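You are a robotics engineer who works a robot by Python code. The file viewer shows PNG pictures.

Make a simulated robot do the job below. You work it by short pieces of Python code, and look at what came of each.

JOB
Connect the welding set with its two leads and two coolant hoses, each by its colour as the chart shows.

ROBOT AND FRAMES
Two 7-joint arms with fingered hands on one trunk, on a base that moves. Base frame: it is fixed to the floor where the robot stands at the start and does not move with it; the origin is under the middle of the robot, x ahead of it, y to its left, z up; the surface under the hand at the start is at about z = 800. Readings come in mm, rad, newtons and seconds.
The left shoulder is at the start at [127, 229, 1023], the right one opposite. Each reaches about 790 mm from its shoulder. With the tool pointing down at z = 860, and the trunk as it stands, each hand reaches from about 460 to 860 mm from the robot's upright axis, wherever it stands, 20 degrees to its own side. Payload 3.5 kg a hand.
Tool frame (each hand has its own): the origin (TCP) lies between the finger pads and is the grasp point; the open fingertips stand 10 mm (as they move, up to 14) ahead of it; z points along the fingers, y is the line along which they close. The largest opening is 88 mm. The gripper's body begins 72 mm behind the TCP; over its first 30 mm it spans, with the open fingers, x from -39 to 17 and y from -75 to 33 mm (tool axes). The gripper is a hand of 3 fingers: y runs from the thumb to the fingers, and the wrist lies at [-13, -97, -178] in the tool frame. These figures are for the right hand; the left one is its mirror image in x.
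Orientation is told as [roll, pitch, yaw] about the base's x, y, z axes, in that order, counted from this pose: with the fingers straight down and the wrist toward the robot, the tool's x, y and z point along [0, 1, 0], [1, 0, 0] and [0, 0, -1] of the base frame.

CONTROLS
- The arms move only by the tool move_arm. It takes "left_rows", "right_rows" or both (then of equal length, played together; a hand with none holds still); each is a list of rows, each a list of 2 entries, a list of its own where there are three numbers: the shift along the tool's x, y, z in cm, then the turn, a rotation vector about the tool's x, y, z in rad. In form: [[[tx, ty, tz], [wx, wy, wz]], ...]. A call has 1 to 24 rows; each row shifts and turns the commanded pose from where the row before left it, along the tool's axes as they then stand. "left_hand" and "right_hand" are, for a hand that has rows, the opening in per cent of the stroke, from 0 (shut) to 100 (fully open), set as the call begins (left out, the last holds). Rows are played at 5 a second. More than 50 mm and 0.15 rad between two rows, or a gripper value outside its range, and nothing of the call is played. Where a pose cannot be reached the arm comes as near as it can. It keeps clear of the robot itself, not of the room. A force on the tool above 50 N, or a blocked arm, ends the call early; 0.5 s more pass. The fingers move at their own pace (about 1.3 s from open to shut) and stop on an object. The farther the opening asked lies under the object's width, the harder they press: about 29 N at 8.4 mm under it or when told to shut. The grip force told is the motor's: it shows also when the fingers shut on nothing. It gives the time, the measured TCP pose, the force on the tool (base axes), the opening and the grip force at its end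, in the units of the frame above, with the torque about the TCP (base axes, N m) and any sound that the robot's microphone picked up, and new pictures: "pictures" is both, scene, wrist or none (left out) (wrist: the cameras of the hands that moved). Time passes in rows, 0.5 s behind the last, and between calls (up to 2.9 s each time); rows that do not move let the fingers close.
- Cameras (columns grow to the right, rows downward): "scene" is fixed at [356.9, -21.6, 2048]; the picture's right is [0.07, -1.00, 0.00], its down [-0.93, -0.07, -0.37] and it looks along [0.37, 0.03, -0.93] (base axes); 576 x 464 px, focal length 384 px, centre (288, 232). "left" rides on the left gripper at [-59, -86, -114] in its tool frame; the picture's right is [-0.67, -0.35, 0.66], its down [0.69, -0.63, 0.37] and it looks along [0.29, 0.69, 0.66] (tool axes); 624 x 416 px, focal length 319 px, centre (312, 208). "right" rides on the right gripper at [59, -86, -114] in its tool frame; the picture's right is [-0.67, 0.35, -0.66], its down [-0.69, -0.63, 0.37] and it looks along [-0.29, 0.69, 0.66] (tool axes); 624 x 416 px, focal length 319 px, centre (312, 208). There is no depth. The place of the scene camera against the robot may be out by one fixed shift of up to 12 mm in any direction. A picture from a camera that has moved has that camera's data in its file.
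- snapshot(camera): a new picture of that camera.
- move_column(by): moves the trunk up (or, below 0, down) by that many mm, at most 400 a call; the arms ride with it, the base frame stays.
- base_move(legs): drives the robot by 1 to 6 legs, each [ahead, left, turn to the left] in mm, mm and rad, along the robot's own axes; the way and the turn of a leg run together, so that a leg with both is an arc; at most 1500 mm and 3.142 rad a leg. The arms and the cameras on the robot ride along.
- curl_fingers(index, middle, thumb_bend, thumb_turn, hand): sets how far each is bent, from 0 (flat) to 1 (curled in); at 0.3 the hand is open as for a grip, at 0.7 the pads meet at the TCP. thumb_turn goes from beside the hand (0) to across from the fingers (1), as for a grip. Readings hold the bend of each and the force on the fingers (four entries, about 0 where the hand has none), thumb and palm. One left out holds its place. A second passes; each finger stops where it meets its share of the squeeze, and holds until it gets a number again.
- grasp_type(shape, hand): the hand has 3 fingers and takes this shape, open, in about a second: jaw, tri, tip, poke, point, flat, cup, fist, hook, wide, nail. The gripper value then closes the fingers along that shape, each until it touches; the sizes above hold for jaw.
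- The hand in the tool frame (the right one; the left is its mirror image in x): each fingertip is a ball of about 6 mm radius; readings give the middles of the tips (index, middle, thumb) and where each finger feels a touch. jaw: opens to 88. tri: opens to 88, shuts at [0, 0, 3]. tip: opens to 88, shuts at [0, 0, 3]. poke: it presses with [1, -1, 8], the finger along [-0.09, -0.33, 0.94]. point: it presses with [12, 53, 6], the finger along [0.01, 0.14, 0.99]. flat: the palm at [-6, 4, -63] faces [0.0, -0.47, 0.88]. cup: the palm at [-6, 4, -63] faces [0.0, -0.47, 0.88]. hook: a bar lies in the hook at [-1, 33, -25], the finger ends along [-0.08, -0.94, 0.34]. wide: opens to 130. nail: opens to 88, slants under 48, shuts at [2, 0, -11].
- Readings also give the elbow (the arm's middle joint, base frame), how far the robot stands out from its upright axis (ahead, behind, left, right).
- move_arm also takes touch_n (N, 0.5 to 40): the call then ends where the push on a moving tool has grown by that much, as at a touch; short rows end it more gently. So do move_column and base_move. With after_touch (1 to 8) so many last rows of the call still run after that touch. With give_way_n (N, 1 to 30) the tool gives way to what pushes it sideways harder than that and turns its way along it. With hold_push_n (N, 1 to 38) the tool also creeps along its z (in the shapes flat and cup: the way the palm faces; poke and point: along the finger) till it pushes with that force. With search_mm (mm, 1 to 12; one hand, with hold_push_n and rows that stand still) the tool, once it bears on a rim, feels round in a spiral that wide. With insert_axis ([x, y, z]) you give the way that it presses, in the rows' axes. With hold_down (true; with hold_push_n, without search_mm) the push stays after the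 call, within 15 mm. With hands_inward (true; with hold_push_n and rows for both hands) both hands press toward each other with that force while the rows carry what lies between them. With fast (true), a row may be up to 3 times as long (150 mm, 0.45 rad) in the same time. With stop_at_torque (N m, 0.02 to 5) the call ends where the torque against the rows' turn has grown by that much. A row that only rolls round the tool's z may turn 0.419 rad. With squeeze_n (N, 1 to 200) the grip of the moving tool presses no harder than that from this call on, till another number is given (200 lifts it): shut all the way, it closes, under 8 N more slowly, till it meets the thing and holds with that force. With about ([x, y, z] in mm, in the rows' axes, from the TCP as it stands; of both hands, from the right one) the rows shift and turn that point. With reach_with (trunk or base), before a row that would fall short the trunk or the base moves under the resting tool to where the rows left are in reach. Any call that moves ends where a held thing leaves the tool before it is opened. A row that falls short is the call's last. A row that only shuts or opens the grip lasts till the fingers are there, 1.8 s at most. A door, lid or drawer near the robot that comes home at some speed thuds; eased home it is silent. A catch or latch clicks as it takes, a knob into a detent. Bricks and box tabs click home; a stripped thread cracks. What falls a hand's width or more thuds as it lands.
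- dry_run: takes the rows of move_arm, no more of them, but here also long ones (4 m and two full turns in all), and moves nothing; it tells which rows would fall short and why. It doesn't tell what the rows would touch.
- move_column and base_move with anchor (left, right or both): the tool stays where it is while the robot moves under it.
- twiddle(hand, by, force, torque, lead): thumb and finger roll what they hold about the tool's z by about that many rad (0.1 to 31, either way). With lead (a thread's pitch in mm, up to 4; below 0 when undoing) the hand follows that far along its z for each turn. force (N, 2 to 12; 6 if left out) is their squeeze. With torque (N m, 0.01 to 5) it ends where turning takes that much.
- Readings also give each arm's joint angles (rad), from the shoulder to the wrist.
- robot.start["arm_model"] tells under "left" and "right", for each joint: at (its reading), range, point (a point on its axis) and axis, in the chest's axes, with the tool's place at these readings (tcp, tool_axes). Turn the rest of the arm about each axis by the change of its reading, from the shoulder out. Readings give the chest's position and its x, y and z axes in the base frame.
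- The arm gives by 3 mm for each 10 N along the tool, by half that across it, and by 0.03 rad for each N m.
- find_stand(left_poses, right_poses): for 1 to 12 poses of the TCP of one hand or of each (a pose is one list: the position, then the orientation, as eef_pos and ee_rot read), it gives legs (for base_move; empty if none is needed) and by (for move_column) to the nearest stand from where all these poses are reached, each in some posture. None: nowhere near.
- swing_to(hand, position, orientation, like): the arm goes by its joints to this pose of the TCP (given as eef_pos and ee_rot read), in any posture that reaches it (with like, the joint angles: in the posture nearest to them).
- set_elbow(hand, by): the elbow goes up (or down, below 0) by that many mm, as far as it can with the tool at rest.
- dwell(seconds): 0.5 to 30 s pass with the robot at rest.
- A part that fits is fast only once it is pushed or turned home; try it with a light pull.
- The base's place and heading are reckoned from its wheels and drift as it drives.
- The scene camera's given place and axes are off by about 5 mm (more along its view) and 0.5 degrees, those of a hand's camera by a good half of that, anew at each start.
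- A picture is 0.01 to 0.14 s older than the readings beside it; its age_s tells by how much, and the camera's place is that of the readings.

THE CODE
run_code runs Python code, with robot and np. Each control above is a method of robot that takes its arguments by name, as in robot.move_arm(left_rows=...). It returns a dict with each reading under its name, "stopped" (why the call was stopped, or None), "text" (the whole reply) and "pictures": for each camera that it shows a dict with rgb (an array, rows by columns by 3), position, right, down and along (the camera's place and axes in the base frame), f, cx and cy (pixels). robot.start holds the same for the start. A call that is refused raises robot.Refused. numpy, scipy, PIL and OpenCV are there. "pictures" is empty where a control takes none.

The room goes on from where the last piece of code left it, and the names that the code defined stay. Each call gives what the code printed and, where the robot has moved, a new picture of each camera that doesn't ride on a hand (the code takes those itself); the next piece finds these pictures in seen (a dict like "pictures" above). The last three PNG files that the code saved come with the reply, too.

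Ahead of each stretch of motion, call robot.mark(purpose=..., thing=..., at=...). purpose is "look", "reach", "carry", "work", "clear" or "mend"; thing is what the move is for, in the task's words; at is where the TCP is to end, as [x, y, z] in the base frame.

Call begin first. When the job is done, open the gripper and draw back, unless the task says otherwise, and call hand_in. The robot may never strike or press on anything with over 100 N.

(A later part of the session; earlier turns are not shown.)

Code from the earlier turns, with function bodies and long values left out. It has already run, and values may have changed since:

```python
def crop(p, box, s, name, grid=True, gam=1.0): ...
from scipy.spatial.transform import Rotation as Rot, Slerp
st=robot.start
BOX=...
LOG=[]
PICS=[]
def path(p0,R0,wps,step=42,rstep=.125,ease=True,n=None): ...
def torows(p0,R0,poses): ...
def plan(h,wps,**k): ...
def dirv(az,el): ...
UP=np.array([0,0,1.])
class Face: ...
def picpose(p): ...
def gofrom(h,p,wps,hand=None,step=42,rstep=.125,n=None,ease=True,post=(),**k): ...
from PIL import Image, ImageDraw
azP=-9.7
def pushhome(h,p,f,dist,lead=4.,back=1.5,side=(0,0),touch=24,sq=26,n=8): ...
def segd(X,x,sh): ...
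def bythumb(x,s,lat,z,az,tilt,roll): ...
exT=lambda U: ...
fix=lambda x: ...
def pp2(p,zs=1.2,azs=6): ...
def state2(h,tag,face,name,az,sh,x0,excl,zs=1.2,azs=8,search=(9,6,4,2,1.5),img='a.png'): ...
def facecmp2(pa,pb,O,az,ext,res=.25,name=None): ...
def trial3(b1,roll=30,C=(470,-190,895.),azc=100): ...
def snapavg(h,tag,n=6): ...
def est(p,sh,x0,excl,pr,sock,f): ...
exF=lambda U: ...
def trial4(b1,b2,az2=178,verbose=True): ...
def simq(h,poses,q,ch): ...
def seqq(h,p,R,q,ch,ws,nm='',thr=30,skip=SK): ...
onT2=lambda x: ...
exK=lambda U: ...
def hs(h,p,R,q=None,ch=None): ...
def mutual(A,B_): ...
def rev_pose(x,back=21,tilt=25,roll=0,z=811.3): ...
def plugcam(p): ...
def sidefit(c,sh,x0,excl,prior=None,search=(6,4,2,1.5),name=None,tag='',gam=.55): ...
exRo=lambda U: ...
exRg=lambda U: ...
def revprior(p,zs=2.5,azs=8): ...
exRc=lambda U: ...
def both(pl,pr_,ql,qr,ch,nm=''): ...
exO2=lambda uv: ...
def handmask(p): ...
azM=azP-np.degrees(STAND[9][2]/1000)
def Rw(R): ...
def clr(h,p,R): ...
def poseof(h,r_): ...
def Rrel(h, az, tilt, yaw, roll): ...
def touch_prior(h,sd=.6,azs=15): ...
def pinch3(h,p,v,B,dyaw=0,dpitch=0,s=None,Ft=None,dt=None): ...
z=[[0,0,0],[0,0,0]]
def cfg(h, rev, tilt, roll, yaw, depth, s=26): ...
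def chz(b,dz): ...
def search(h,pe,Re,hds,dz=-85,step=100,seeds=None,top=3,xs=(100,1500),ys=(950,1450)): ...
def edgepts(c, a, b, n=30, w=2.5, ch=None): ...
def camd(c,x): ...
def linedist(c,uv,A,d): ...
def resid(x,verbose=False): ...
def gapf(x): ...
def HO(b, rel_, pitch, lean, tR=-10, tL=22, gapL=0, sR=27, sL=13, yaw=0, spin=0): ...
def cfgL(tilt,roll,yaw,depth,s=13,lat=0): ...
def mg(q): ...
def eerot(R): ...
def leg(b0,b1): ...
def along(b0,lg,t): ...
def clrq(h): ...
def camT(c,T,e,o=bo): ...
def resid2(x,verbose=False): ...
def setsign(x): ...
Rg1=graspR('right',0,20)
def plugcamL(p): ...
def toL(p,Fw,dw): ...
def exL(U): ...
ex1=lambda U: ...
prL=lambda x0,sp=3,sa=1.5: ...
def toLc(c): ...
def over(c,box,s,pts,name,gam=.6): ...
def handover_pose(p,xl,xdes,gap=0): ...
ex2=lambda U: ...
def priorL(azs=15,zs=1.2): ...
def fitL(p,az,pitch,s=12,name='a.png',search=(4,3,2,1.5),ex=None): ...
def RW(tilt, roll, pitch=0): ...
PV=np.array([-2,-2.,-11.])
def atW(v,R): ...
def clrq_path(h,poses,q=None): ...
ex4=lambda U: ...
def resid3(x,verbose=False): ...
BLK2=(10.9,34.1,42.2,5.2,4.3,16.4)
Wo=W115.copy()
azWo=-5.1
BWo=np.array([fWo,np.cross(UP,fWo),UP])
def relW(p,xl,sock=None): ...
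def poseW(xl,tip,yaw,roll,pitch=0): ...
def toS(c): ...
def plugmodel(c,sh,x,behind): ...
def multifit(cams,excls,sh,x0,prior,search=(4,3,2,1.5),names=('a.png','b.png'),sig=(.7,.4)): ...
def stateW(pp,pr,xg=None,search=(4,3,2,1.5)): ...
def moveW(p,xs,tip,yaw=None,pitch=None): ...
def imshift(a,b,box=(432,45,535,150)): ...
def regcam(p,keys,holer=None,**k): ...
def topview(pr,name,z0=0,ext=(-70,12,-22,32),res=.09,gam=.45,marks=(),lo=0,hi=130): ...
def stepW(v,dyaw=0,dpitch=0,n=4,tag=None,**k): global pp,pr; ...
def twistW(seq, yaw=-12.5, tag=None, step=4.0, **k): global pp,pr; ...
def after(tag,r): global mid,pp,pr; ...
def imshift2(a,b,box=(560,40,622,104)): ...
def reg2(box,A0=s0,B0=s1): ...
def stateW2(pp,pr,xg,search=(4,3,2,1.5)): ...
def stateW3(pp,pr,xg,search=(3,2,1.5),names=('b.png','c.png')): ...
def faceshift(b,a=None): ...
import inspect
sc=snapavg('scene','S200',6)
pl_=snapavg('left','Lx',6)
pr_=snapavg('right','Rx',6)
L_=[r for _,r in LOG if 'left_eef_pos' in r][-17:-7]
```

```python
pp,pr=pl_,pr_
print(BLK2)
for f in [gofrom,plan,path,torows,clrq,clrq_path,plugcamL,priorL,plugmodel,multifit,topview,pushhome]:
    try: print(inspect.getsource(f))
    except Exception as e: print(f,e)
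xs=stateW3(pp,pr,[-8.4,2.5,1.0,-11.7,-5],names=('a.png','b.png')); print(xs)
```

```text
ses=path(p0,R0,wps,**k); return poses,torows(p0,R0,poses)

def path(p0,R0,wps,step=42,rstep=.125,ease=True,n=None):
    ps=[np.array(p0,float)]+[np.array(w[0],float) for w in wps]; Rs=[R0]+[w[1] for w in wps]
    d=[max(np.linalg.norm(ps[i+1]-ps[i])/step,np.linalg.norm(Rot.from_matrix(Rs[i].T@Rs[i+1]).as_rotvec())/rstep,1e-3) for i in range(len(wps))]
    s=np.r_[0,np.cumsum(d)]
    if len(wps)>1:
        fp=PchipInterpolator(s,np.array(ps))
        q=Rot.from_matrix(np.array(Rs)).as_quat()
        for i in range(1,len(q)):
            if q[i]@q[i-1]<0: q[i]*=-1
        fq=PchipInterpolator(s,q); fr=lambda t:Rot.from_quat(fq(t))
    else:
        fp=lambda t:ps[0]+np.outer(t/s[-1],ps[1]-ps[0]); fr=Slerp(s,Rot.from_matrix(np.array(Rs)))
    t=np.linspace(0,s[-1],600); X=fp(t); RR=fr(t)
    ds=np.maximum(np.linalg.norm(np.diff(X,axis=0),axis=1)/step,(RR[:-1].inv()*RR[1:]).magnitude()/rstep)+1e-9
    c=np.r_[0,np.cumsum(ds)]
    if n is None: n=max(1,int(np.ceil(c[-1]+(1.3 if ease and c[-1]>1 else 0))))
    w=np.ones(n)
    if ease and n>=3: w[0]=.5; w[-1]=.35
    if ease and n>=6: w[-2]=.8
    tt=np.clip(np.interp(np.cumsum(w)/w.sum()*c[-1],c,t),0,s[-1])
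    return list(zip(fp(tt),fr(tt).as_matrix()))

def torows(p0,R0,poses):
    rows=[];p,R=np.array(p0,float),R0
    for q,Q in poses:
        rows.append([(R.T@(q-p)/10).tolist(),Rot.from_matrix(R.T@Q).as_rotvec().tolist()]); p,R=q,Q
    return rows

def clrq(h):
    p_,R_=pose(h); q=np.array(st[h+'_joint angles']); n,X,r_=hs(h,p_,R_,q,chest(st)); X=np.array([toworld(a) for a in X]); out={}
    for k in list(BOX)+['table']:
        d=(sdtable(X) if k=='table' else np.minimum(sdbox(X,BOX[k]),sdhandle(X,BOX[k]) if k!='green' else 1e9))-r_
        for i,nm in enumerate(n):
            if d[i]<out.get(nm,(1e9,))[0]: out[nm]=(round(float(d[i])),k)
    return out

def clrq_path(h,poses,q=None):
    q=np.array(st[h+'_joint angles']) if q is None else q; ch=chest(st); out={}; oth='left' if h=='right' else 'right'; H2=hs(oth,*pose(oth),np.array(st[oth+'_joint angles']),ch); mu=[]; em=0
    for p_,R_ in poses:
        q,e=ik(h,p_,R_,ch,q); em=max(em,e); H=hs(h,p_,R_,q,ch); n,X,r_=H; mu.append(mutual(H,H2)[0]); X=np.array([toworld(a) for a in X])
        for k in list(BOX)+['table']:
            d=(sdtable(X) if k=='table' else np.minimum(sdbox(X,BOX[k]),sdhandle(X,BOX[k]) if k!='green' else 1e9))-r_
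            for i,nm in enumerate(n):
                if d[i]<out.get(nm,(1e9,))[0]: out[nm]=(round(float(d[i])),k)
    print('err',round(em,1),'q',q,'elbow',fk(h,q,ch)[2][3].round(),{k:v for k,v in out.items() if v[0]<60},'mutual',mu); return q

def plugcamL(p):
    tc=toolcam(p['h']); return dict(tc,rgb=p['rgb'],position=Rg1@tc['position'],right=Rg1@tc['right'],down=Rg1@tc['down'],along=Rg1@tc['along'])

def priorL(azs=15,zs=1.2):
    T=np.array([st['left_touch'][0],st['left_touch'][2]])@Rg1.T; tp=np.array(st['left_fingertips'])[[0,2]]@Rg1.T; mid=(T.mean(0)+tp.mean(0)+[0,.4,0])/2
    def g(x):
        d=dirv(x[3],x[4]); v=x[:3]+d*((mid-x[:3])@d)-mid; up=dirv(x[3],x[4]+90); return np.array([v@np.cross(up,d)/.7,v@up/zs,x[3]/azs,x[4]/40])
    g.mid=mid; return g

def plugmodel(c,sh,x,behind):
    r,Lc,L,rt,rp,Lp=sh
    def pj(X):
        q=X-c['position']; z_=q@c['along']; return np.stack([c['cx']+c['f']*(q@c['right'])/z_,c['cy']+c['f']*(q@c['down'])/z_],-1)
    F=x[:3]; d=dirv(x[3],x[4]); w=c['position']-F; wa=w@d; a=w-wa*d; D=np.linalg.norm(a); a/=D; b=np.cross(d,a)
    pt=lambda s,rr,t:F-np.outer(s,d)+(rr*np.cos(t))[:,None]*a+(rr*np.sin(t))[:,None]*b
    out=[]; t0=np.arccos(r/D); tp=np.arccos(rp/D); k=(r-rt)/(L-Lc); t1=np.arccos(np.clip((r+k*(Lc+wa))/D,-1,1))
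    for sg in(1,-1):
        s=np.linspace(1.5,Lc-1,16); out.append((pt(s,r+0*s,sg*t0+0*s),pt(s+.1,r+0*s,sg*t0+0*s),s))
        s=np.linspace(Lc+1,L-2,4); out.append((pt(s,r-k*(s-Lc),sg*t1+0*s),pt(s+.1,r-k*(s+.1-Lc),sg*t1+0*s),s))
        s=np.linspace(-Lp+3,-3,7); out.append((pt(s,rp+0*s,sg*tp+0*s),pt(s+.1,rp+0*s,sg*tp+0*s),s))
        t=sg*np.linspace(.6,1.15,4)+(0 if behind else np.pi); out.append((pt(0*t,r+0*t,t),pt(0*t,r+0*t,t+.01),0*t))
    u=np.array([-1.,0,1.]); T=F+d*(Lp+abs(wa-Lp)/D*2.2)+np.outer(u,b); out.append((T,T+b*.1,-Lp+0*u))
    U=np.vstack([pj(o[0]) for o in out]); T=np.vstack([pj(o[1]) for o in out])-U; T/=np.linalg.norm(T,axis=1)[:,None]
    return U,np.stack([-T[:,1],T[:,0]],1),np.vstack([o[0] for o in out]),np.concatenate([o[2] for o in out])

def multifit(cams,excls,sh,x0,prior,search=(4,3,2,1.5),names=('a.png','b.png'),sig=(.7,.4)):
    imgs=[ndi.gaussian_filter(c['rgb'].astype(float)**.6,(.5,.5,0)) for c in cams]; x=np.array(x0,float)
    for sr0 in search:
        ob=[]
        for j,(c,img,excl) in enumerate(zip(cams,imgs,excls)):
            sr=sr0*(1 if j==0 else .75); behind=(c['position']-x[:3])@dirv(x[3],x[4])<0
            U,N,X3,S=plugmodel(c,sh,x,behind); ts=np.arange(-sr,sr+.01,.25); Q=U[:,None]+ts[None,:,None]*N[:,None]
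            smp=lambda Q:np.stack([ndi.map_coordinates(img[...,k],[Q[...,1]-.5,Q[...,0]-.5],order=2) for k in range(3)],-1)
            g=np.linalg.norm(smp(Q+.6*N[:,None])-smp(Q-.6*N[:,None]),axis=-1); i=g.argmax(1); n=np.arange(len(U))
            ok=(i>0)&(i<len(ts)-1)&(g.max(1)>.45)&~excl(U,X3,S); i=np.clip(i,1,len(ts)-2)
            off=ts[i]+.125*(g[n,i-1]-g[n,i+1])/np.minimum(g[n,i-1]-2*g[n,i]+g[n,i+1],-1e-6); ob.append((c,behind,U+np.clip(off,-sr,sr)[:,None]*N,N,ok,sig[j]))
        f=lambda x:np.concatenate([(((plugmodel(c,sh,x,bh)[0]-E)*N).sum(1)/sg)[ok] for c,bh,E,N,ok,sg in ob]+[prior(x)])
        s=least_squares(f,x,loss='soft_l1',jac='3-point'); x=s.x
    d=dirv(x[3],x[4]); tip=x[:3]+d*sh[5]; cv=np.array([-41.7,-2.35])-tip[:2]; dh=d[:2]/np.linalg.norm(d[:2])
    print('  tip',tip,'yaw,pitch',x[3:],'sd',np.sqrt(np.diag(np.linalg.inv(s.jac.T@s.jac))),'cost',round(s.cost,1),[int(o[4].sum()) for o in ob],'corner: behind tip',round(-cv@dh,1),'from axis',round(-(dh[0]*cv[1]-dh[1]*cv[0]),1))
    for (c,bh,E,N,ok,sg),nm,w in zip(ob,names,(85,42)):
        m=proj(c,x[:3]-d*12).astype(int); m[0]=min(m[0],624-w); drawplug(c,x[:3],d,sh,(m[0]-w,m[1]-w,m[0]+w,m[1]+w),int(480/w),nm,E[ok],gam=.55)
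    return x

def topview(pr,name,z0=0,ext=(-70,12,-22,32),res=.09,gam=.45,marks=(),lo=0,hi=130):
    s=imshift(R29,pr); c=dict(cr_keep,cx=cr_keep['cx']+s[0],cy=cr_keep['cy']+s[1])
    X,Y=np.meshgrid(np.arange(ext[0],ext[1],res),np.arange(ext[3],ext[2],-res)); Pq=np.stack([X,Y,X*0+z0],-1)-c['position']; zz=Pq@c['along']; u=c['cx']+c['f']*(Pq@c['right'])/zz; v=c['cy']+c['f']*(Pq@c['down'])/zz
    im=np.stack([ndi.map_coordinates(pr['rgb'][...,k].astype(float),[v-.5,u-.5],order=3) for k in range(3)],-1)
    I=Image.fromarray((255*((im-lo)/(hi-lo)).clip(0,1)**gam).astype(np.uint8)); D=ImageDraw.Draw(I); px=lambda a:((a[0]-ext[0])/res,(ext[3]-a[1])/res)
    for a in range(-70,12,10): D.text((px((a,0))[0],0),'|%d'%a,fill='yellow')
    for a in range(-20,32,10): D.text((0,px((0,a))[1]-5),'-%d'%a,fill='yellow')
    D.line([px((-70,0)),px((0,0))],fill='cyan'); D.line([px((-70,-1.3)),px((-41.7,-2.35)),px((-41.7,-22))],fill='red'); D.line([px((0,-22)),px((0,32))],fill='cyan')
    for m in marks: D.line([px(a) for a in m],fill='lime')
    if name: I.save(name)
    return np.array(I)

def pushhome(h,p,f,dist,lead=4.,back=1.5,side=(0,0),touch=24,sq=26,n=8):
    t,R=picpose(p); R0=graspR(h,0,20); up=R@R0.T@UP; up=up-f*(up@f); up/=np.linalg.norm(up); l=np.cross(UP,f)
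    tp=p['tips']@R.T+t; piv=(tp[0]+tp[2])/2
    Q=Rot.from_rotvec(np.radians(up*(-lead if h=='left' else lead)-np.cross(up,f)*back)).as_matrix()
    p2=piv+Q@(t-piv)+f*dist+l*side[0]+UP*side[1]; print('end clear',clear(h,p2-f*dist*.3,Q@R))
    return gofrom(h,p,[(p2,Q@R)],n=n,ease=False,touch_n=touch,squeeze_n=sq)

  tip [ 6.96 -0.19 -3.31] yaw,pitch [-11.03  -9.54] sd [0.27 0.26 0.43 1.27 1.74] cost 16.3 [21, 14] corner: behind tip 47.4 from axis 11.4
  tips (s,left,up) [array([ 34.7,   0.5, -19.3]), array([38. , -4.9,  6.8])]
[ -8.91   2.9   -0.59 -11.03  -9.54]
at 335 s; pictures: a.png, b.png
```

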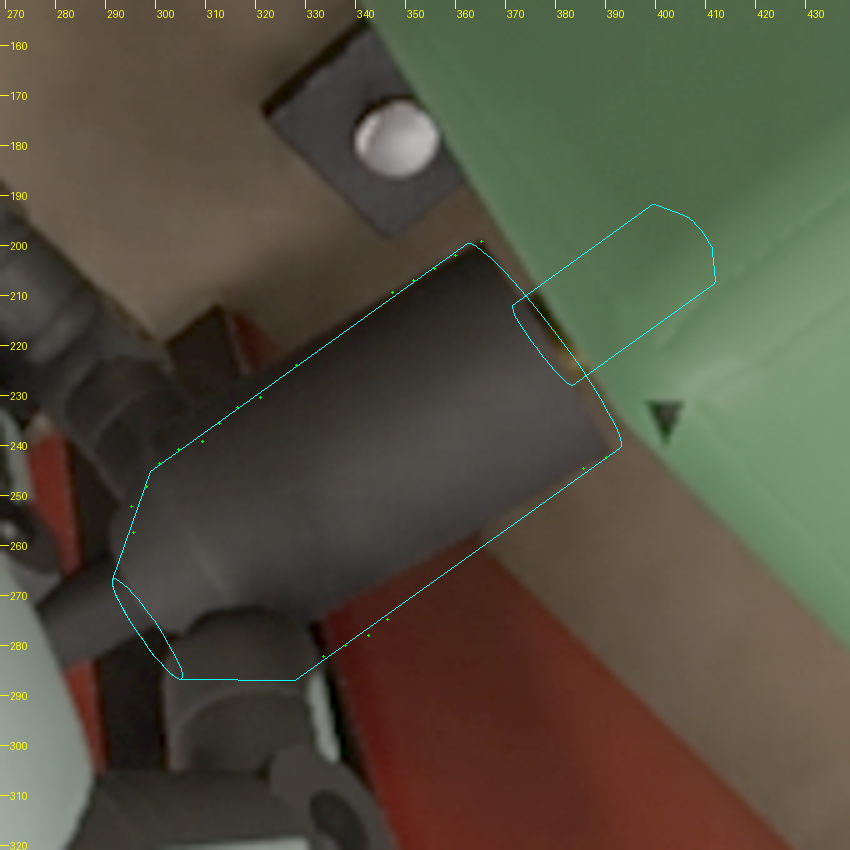

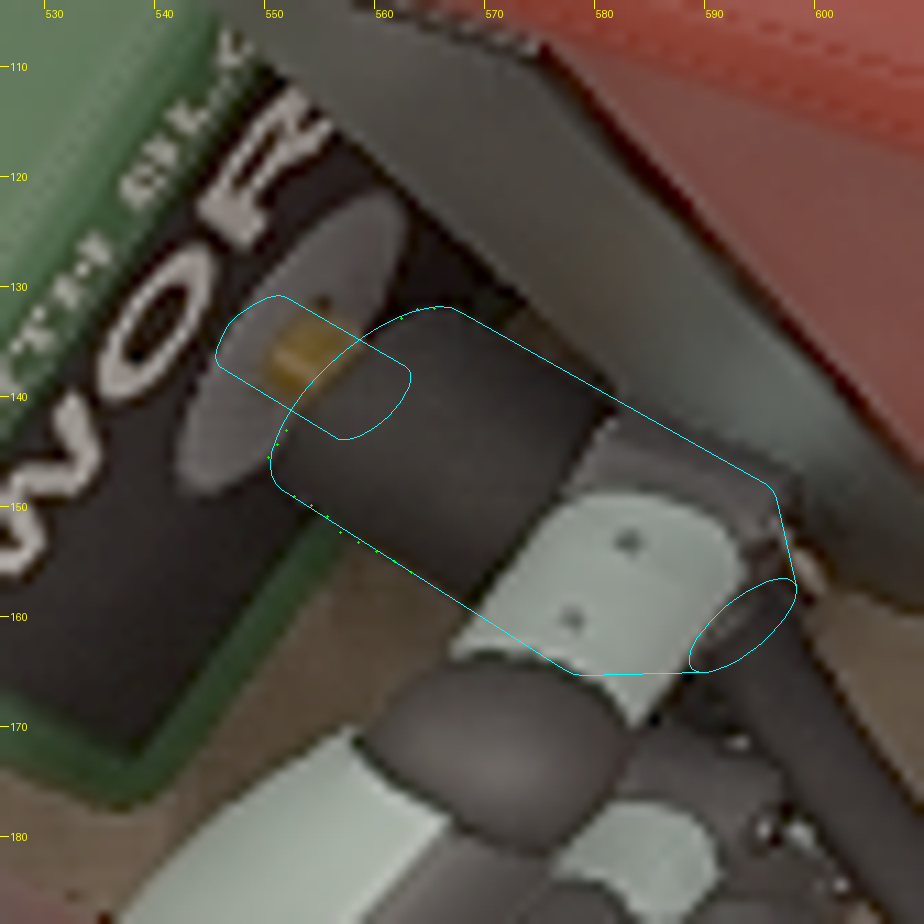

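```python
xs=stateW3(pp,pr,[-8.4,2.5,.5,-11.7,-2],search=(4,3,2,1.5),names=('a.png','b.png')); print(xs, BLK2)
```

```text
tip [ 7.96 -0.57 -0.38] yaw,pitch [-11.15  -0.22] sd [0.19 0.21 0.29 0.8  1.06] cost 10.2 [34, 15] corner: behind tip 48.4 from axis 11.3
  tips (s,left,up) [array([ 38.2,   0.6, -13.7]), array([37.2, -4.8, 12.6])]
[ -8.13   2.6   -0.32 -11.15  -0.22] (10.9, 34.1, 42.2, 5.2, 4.3, 16.4)
at 335 s; pictures: a.png, b.png
```

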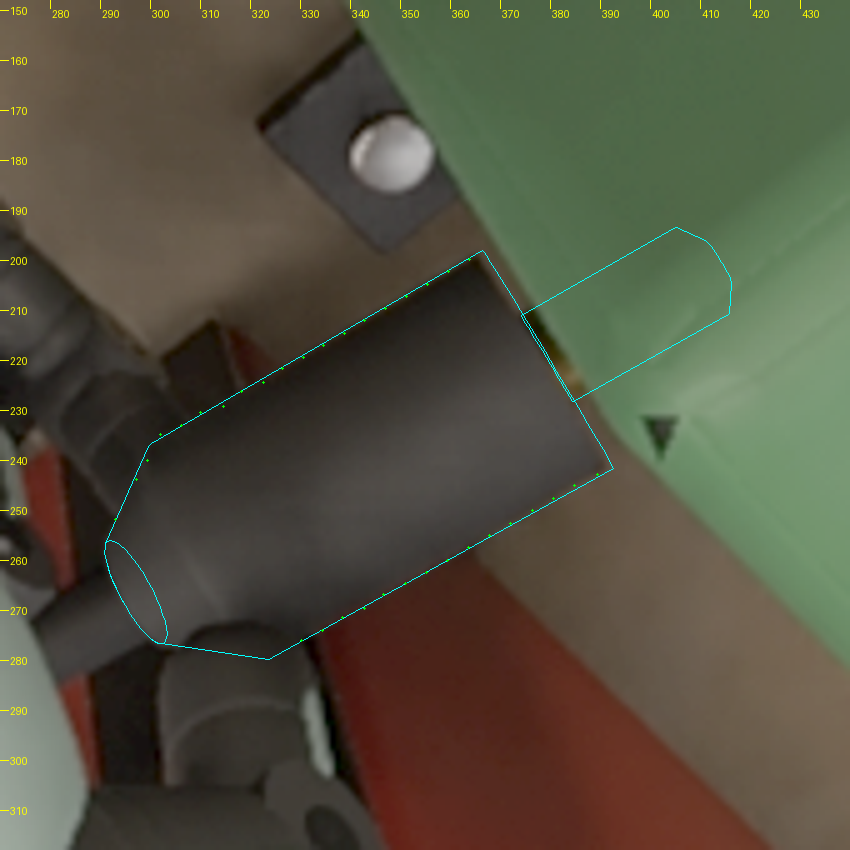

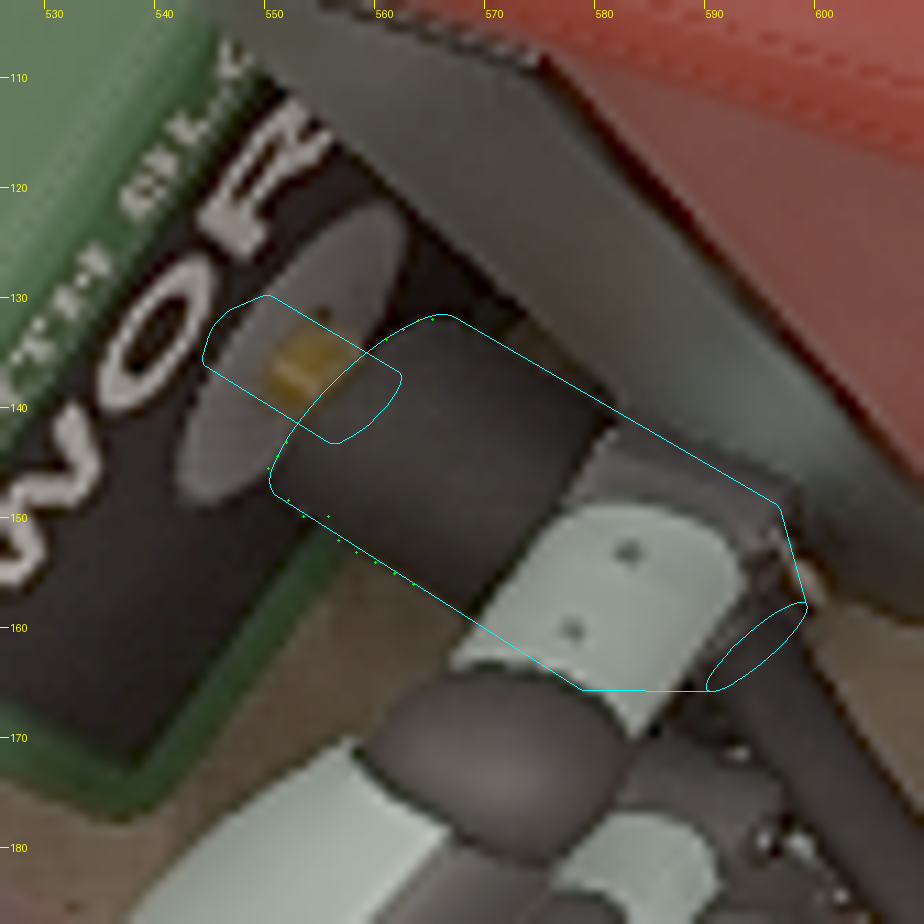

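```python
t,R=picpose(pp); v=np.array([-6.0,6.7,1.0])
robot.mark(purpose='mend',thing='black lead plug at WORK',at=(t+BWo.T@v).tolist())
r=twistW([(-14,v)],yaw=-11.2,tag=129,step=3.,hand=0,squeeze_n=8)
xs=stateW3(pp,pr,xs,search=(3,2,1.5)); print(xs); print(st['left_touch'])
```

```text
err 0.0 q [ 2.04  0.54 -1.7   1.59 -2.34  0.57  1.01] elbow [ 926. 1052. 1058.] {'fing': (9, 'red'), 'thumb': (2, 'red'), 'palm': (27, 'table'), 'flange': (58, 'green'), 'cam': (52, 'green')} mutual [133, 150, 168]
t 336.6 stopped None | pos [821.1, 623.3, 856.1] rot [0.962, 1.479, 2.53] F [-0.4, 1.1, -0.1] T [-0.06, 0.03, -0.05] gap 11.2 grip 3.9
  tips [[-2.4, 9.2, -10.3], [6.7, -3.4, -48.6], [-1.9, -13.8, -12.2]] ff [4.5, 0.0, 0.0, 0.0, 1.4, 0.0] q [2.058, 0.529, -1.689, 1.576, -2.29, 0.597, 0.951] elbow [925.3, 1047.7, 1059.4] chest [501.2, 1089.5, 1005.3]
  extra {'left_touch': [[-4.9, 7.4, -11.7], None, [-5.5, -9.1, -11.6]], "left joints allow a turn about the tool's z of": [0.873, -3.316]}
  pinch [-47.36   8.39   1.02] F [-0.5   1.06 -0.1 ] heard None red shift px [0.07 0.04]
  tip [ 7.45 -0.67  0.32] yaw,pitch [-11.34  -1.  ] sd [0.14 0.17 0.2  0.74 0.64] cost 11.1 [44, 16] corner: behind tip 47.9 from axis 11.3
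  tips (s,left,up) [array([ 40.7,  -3. , -10.8]), array([40.2, -2. , 12.3])]
[ -8.63   2.55   0.61 -11.34  -1.  ]
[[-4.9, 7.4, -11.7], None, [-5.5, -9.1, -11.6]]
at 337 s; pictures: scene, a.png, b.png, c.png
```

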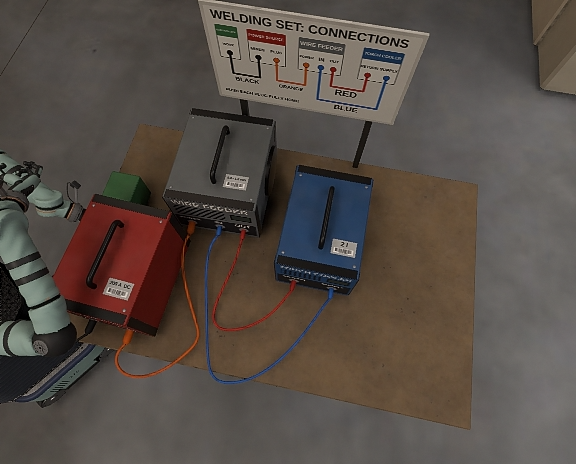

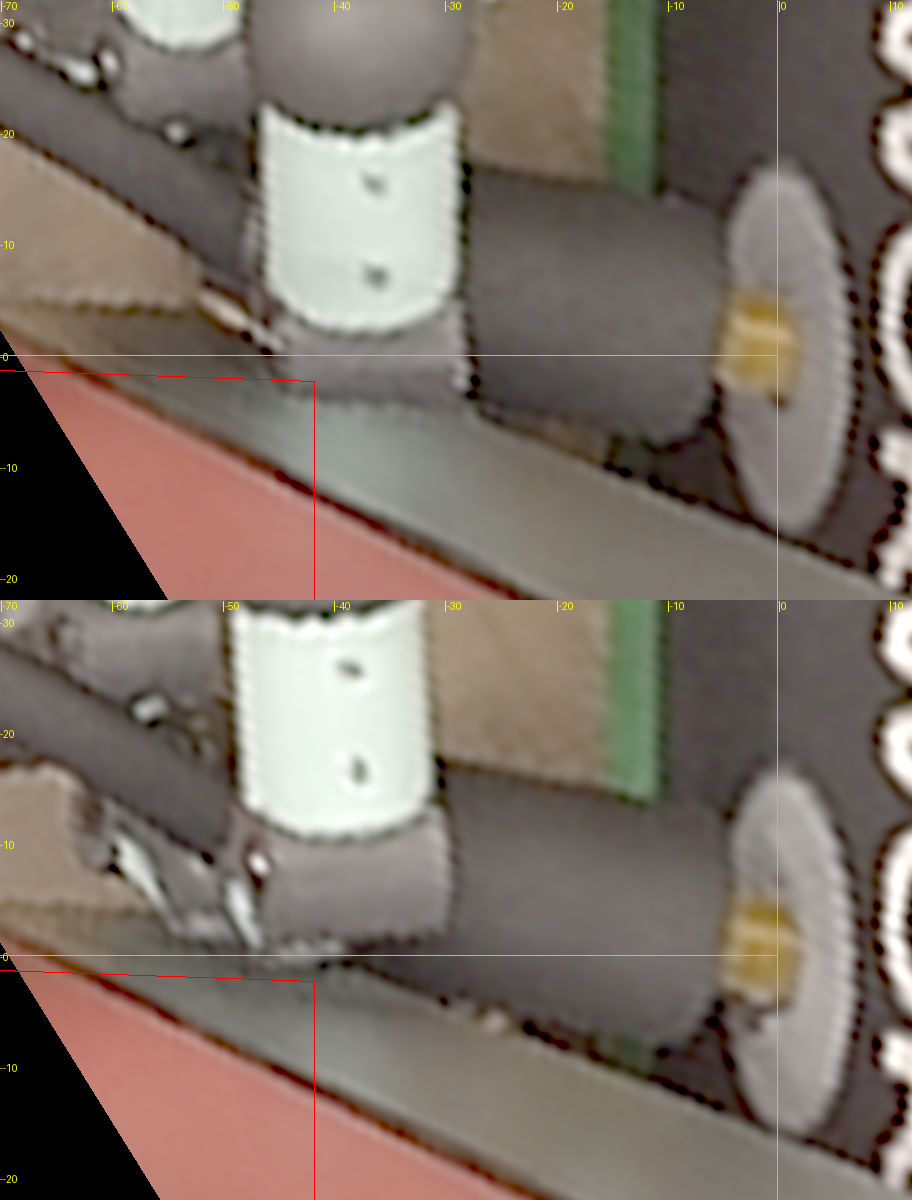

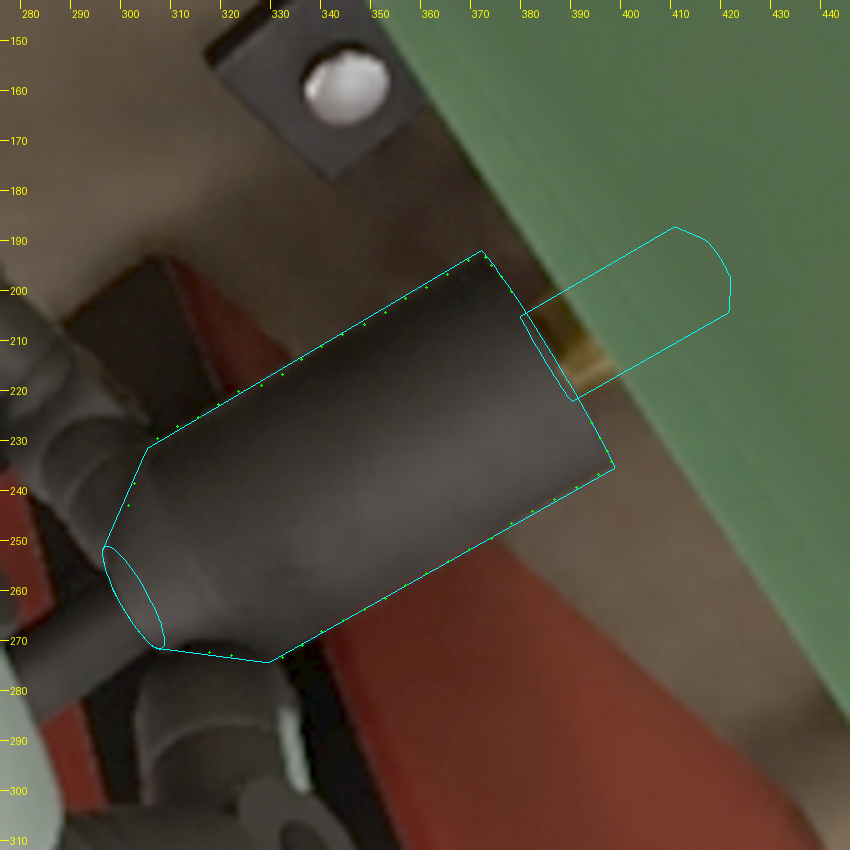

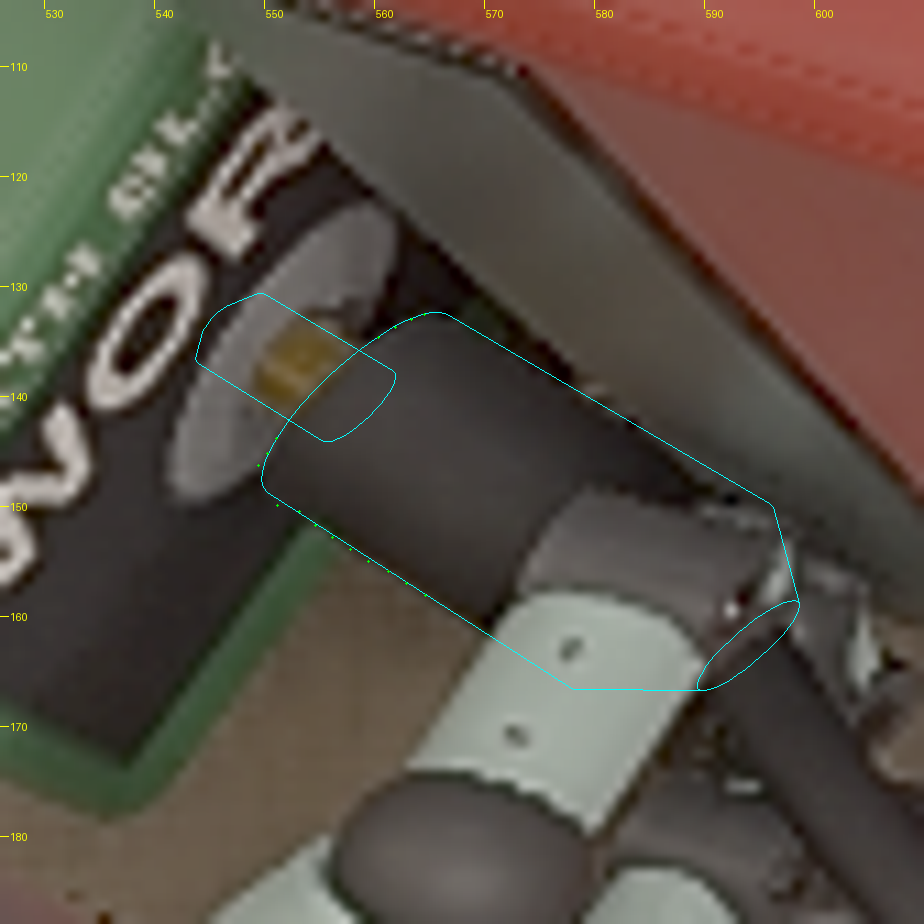

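```python
axv=dirv(-11.3,0); lv=np.cross(UP,axv); v=-2.6*axv+1.9*lv+np.array([0,0,-.7])
t,R=picpose(pp); robot.mark(purpose='mend',thing='black lead plug at WORK',at=(t+BWo.T@v).tolist())
r=gofrom('left',pp,[(t+BWo.T@v,R)],hand=0,n=2,ease=False,post=[z,z,z],squeeze_n=200); after(130,r)
xs=stateW3(pp,pr,xs,search=(3,2,1.5)); print(xs); print(st['left_touch'],st['left_bend'])
```

```text
t 338.1 stopped None | pos [819.2, 625.5, 855.3] rot [0.95, 1.476, 2.521] F [-1.0, -4.2, -0.5] T [0.01, 0.04, -0.05] gap 3.1 grip 29.0
  tips [[-2.8, 5.4, -9.7], [7.3, -1.9, -49.3], [-0.7, -10.7, -11.3]] ff [15.3, 0.0, 0.1, 0.1, 11.5, 0.0] q [2.056, 0.532, -1.686, 1.588, -2.3, 0.604, 0.958] elbow [922.9, 1048.4, 1059.1] chest [499.4, 1088.0, 1005.0]
  extra {'left_mean force': [-1.08, -4.18, -0.11], 'left_touch': [[-4.0, 3.4, -9.7], None, [-5.5, -8.3, -10.0]], 'right_mean force': [-0.13, 0.05, 0.04], "left joints allow a turn about the tool's z of": [0.873, -3.316]}
  touch(plug frame) [[-7.1, -3.4, 7.7], None, [-8.6, 8.3, 7.5]] tips [[-5.9, -5.4, 8.2], [-10.0, 1.9, 48.8], [-4.5, 10.7, 10.4]]
  pinch [-49.96   8.04   1.76] F [-0.7  -4.26 -0.11] heard None red shift px [-0.31  0.34]
  tip [ 7.41 -0.63  0.23] yaw,pitch [-11.3   -1.69] sd [0.12 0.17 0.18 0.63 0.59] cost 11.3 [48, 17] corner: behind tip 47.8 from axis 11.3
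  tips (s,left,up) [array([42.3, -3.1, -7.9]), array([43.9, -2.6,  8.3])]
[ -8.67   2.58   0.71 -11.3   -1.69]
[[-4.0, 3.4, -9.7], None, [-5.5, -8.3, -10.0]] [0.75, 1.0, 0.5, 1.0]
at 338 s; pictures: scene, a.png, b.png, c.png
```

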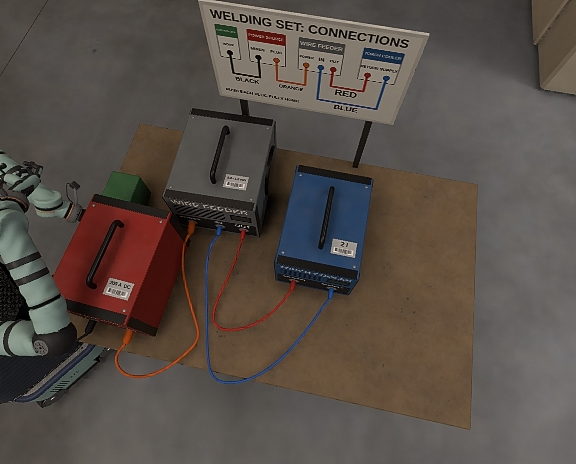

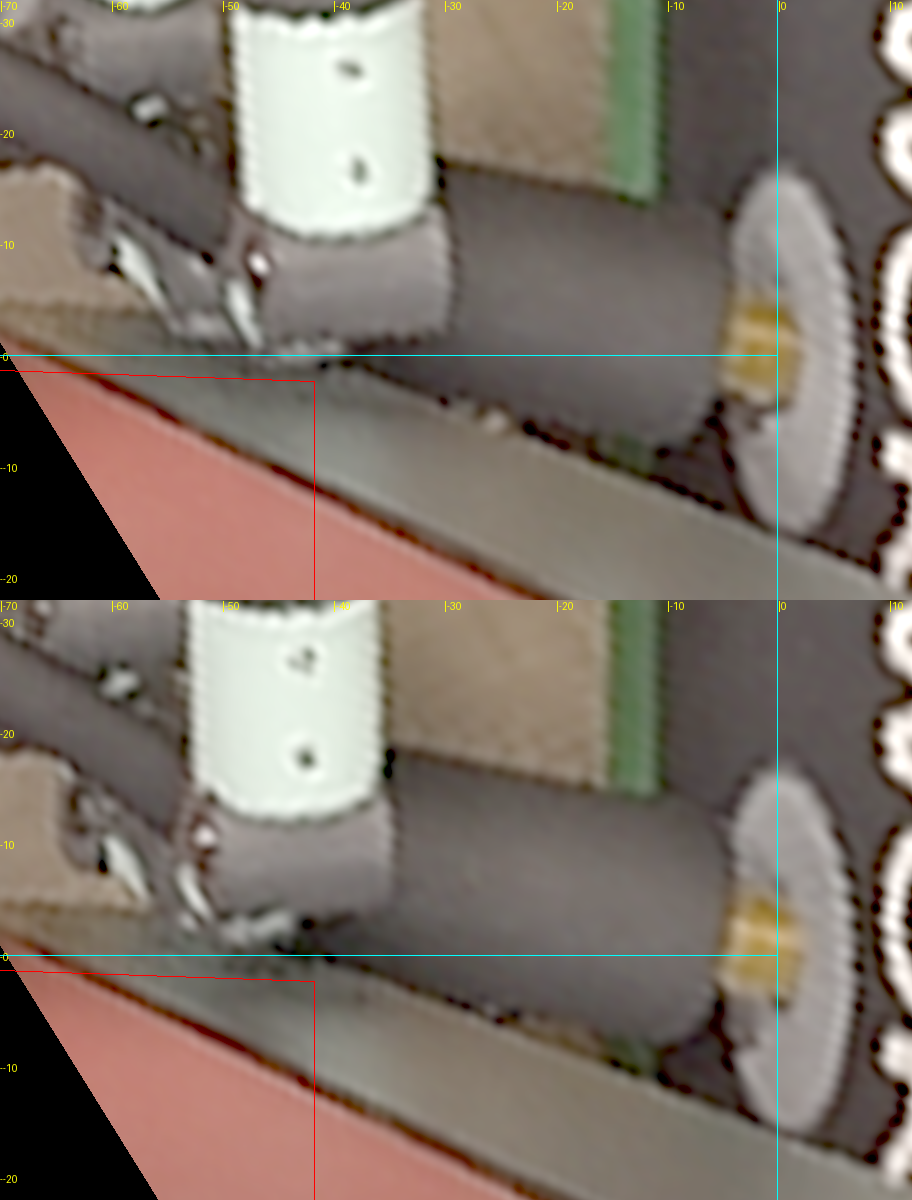

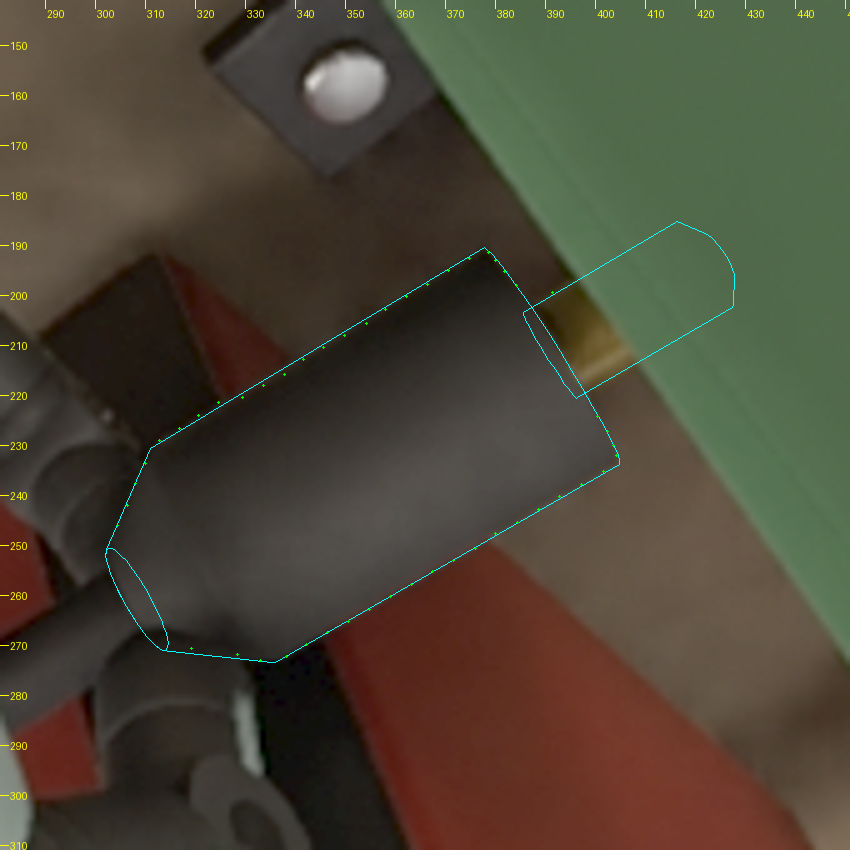

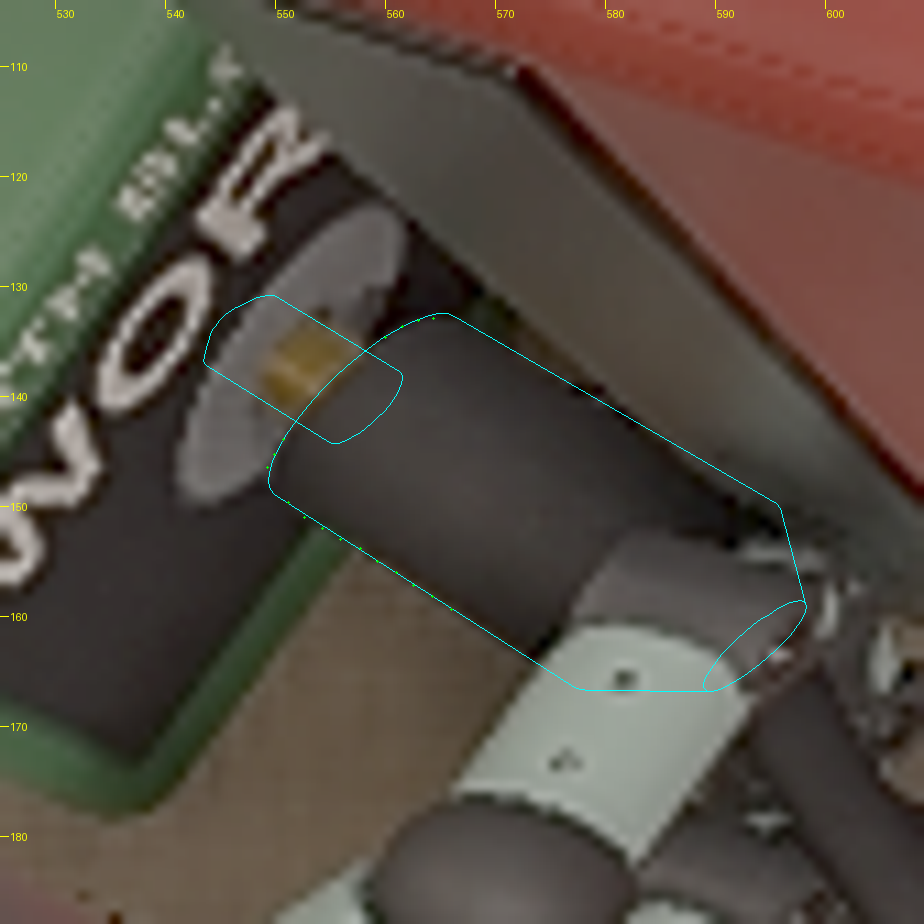

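```python
def pushW(d,side=0,up=0,lead=0,roll=0,yaw=-11.3,n=8,tag=None,post=(z,z),**k):
    global xs
    axv=dirv(yaw,0); lv=np.cross(UP,axv); t,R=picpose(pp); piv=t+R@np.array(st['left_fingertips'][0]); pm=t+R@PV
    Q1=Rot.from_rotvec(BWo.T@lv*np.radians(lead)).as_matrix(); Q2=Rot.from_rotvec(BWo.T@axv*np.radians(roll)).as_matrix()
    t1=piv+Q1@(t-piv); t2=pm+Q2@(t1-pm)+BWo.T@(d*axv+side*lv+up*UP); R2=Q2@Q1@R
    robot.mark(purpose='work',thing='black lead plug into WORK',at=t2.tolist())
    clrq_path('left',[(t2,R2)])
    r=gofrom('left',pp,[(t2,R2)],n=n,ease=False,post=list(post),**k); after(tag,r)
    g=np.array(xs,float); xs=stateW3(pp,pr,g,search=(4,3,2,1.5)); print(xs); return r
r=pushW(8,side=-.7,lead=7,n=8,tag=131)
```

```text
err 0.0 q [ 2.06  0.54 -1.7   1.51 -1.98  0.49  0.79] elbow [ 925. 1046. 1062.] {'fing': (3, 'red'), 'thumb': (1, 'red'), 'palm': (33, 'table'), 'flange': (53, 'green'), 'cam': (51, 'green')} mutual [155]
t 340.2 stopped None | pos [821.0, 624.8, 855.2] rot [1.141, 1.354, 2.706] F [-15.6, 2.2, 0.2] T [-0.02, -0.04, 0.12] gap 2.7 grip 28.7
  tips [[-2.5, 7.2, -9.1], [7.3, -1.9, -49.3], [0.1, -10.4, -12.3]] ff [22.0, 0.1, 0.0, 0.0, 19.1, 0.0] q [2.049, 0.545, -1.679, 1.536, -2.018, 0.522, 0.806] elbow [927.1, 1051.5, 1060.8] chest [496.7, 1089.6, 1005.4]
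  extra {'left_mean force': [-15.39, 2.11, -0.02], 'left_touch': [[-4.1, 4.9, -10.4], None, [-3.2, -6.9, -10.0]], 'right_mean force': [-0.35, 0.2, 0.33], "left joints allow a turn about the tool's z of": [1.047, -3.316]}
  touch(plug frame) [[-7.4, -4.9, 8.4], None, [-6.4, 6.9, 8.3]] tips [[-5.5, -7.2, 7.7], [-10.0, 1.9, 48.8], [-4.1, 10.4, 11.6]]
  pinch [-49.91   8.11   1.35] F [-15.52   0.73  -0.02] heard None red shift px [-1.92  0.02]
  tip [ 7.43 -1.12  0.16] yaw,pitch [-12.33  -2.11] sd [0.15 0.18 0.21 0.74 0.68] cost 9.8 [35, 14] corner: behind tip 47.7 from axis 11.7
  tips (s,left,up) [array([42.6, -4.3, -9.2]), array([42.9, -2.5,  8.8])]
[ -8.58   2.38   0.77 -12.33  -2.11]
at 340 s; pictures: scene, a.png, b.png, c.png
```

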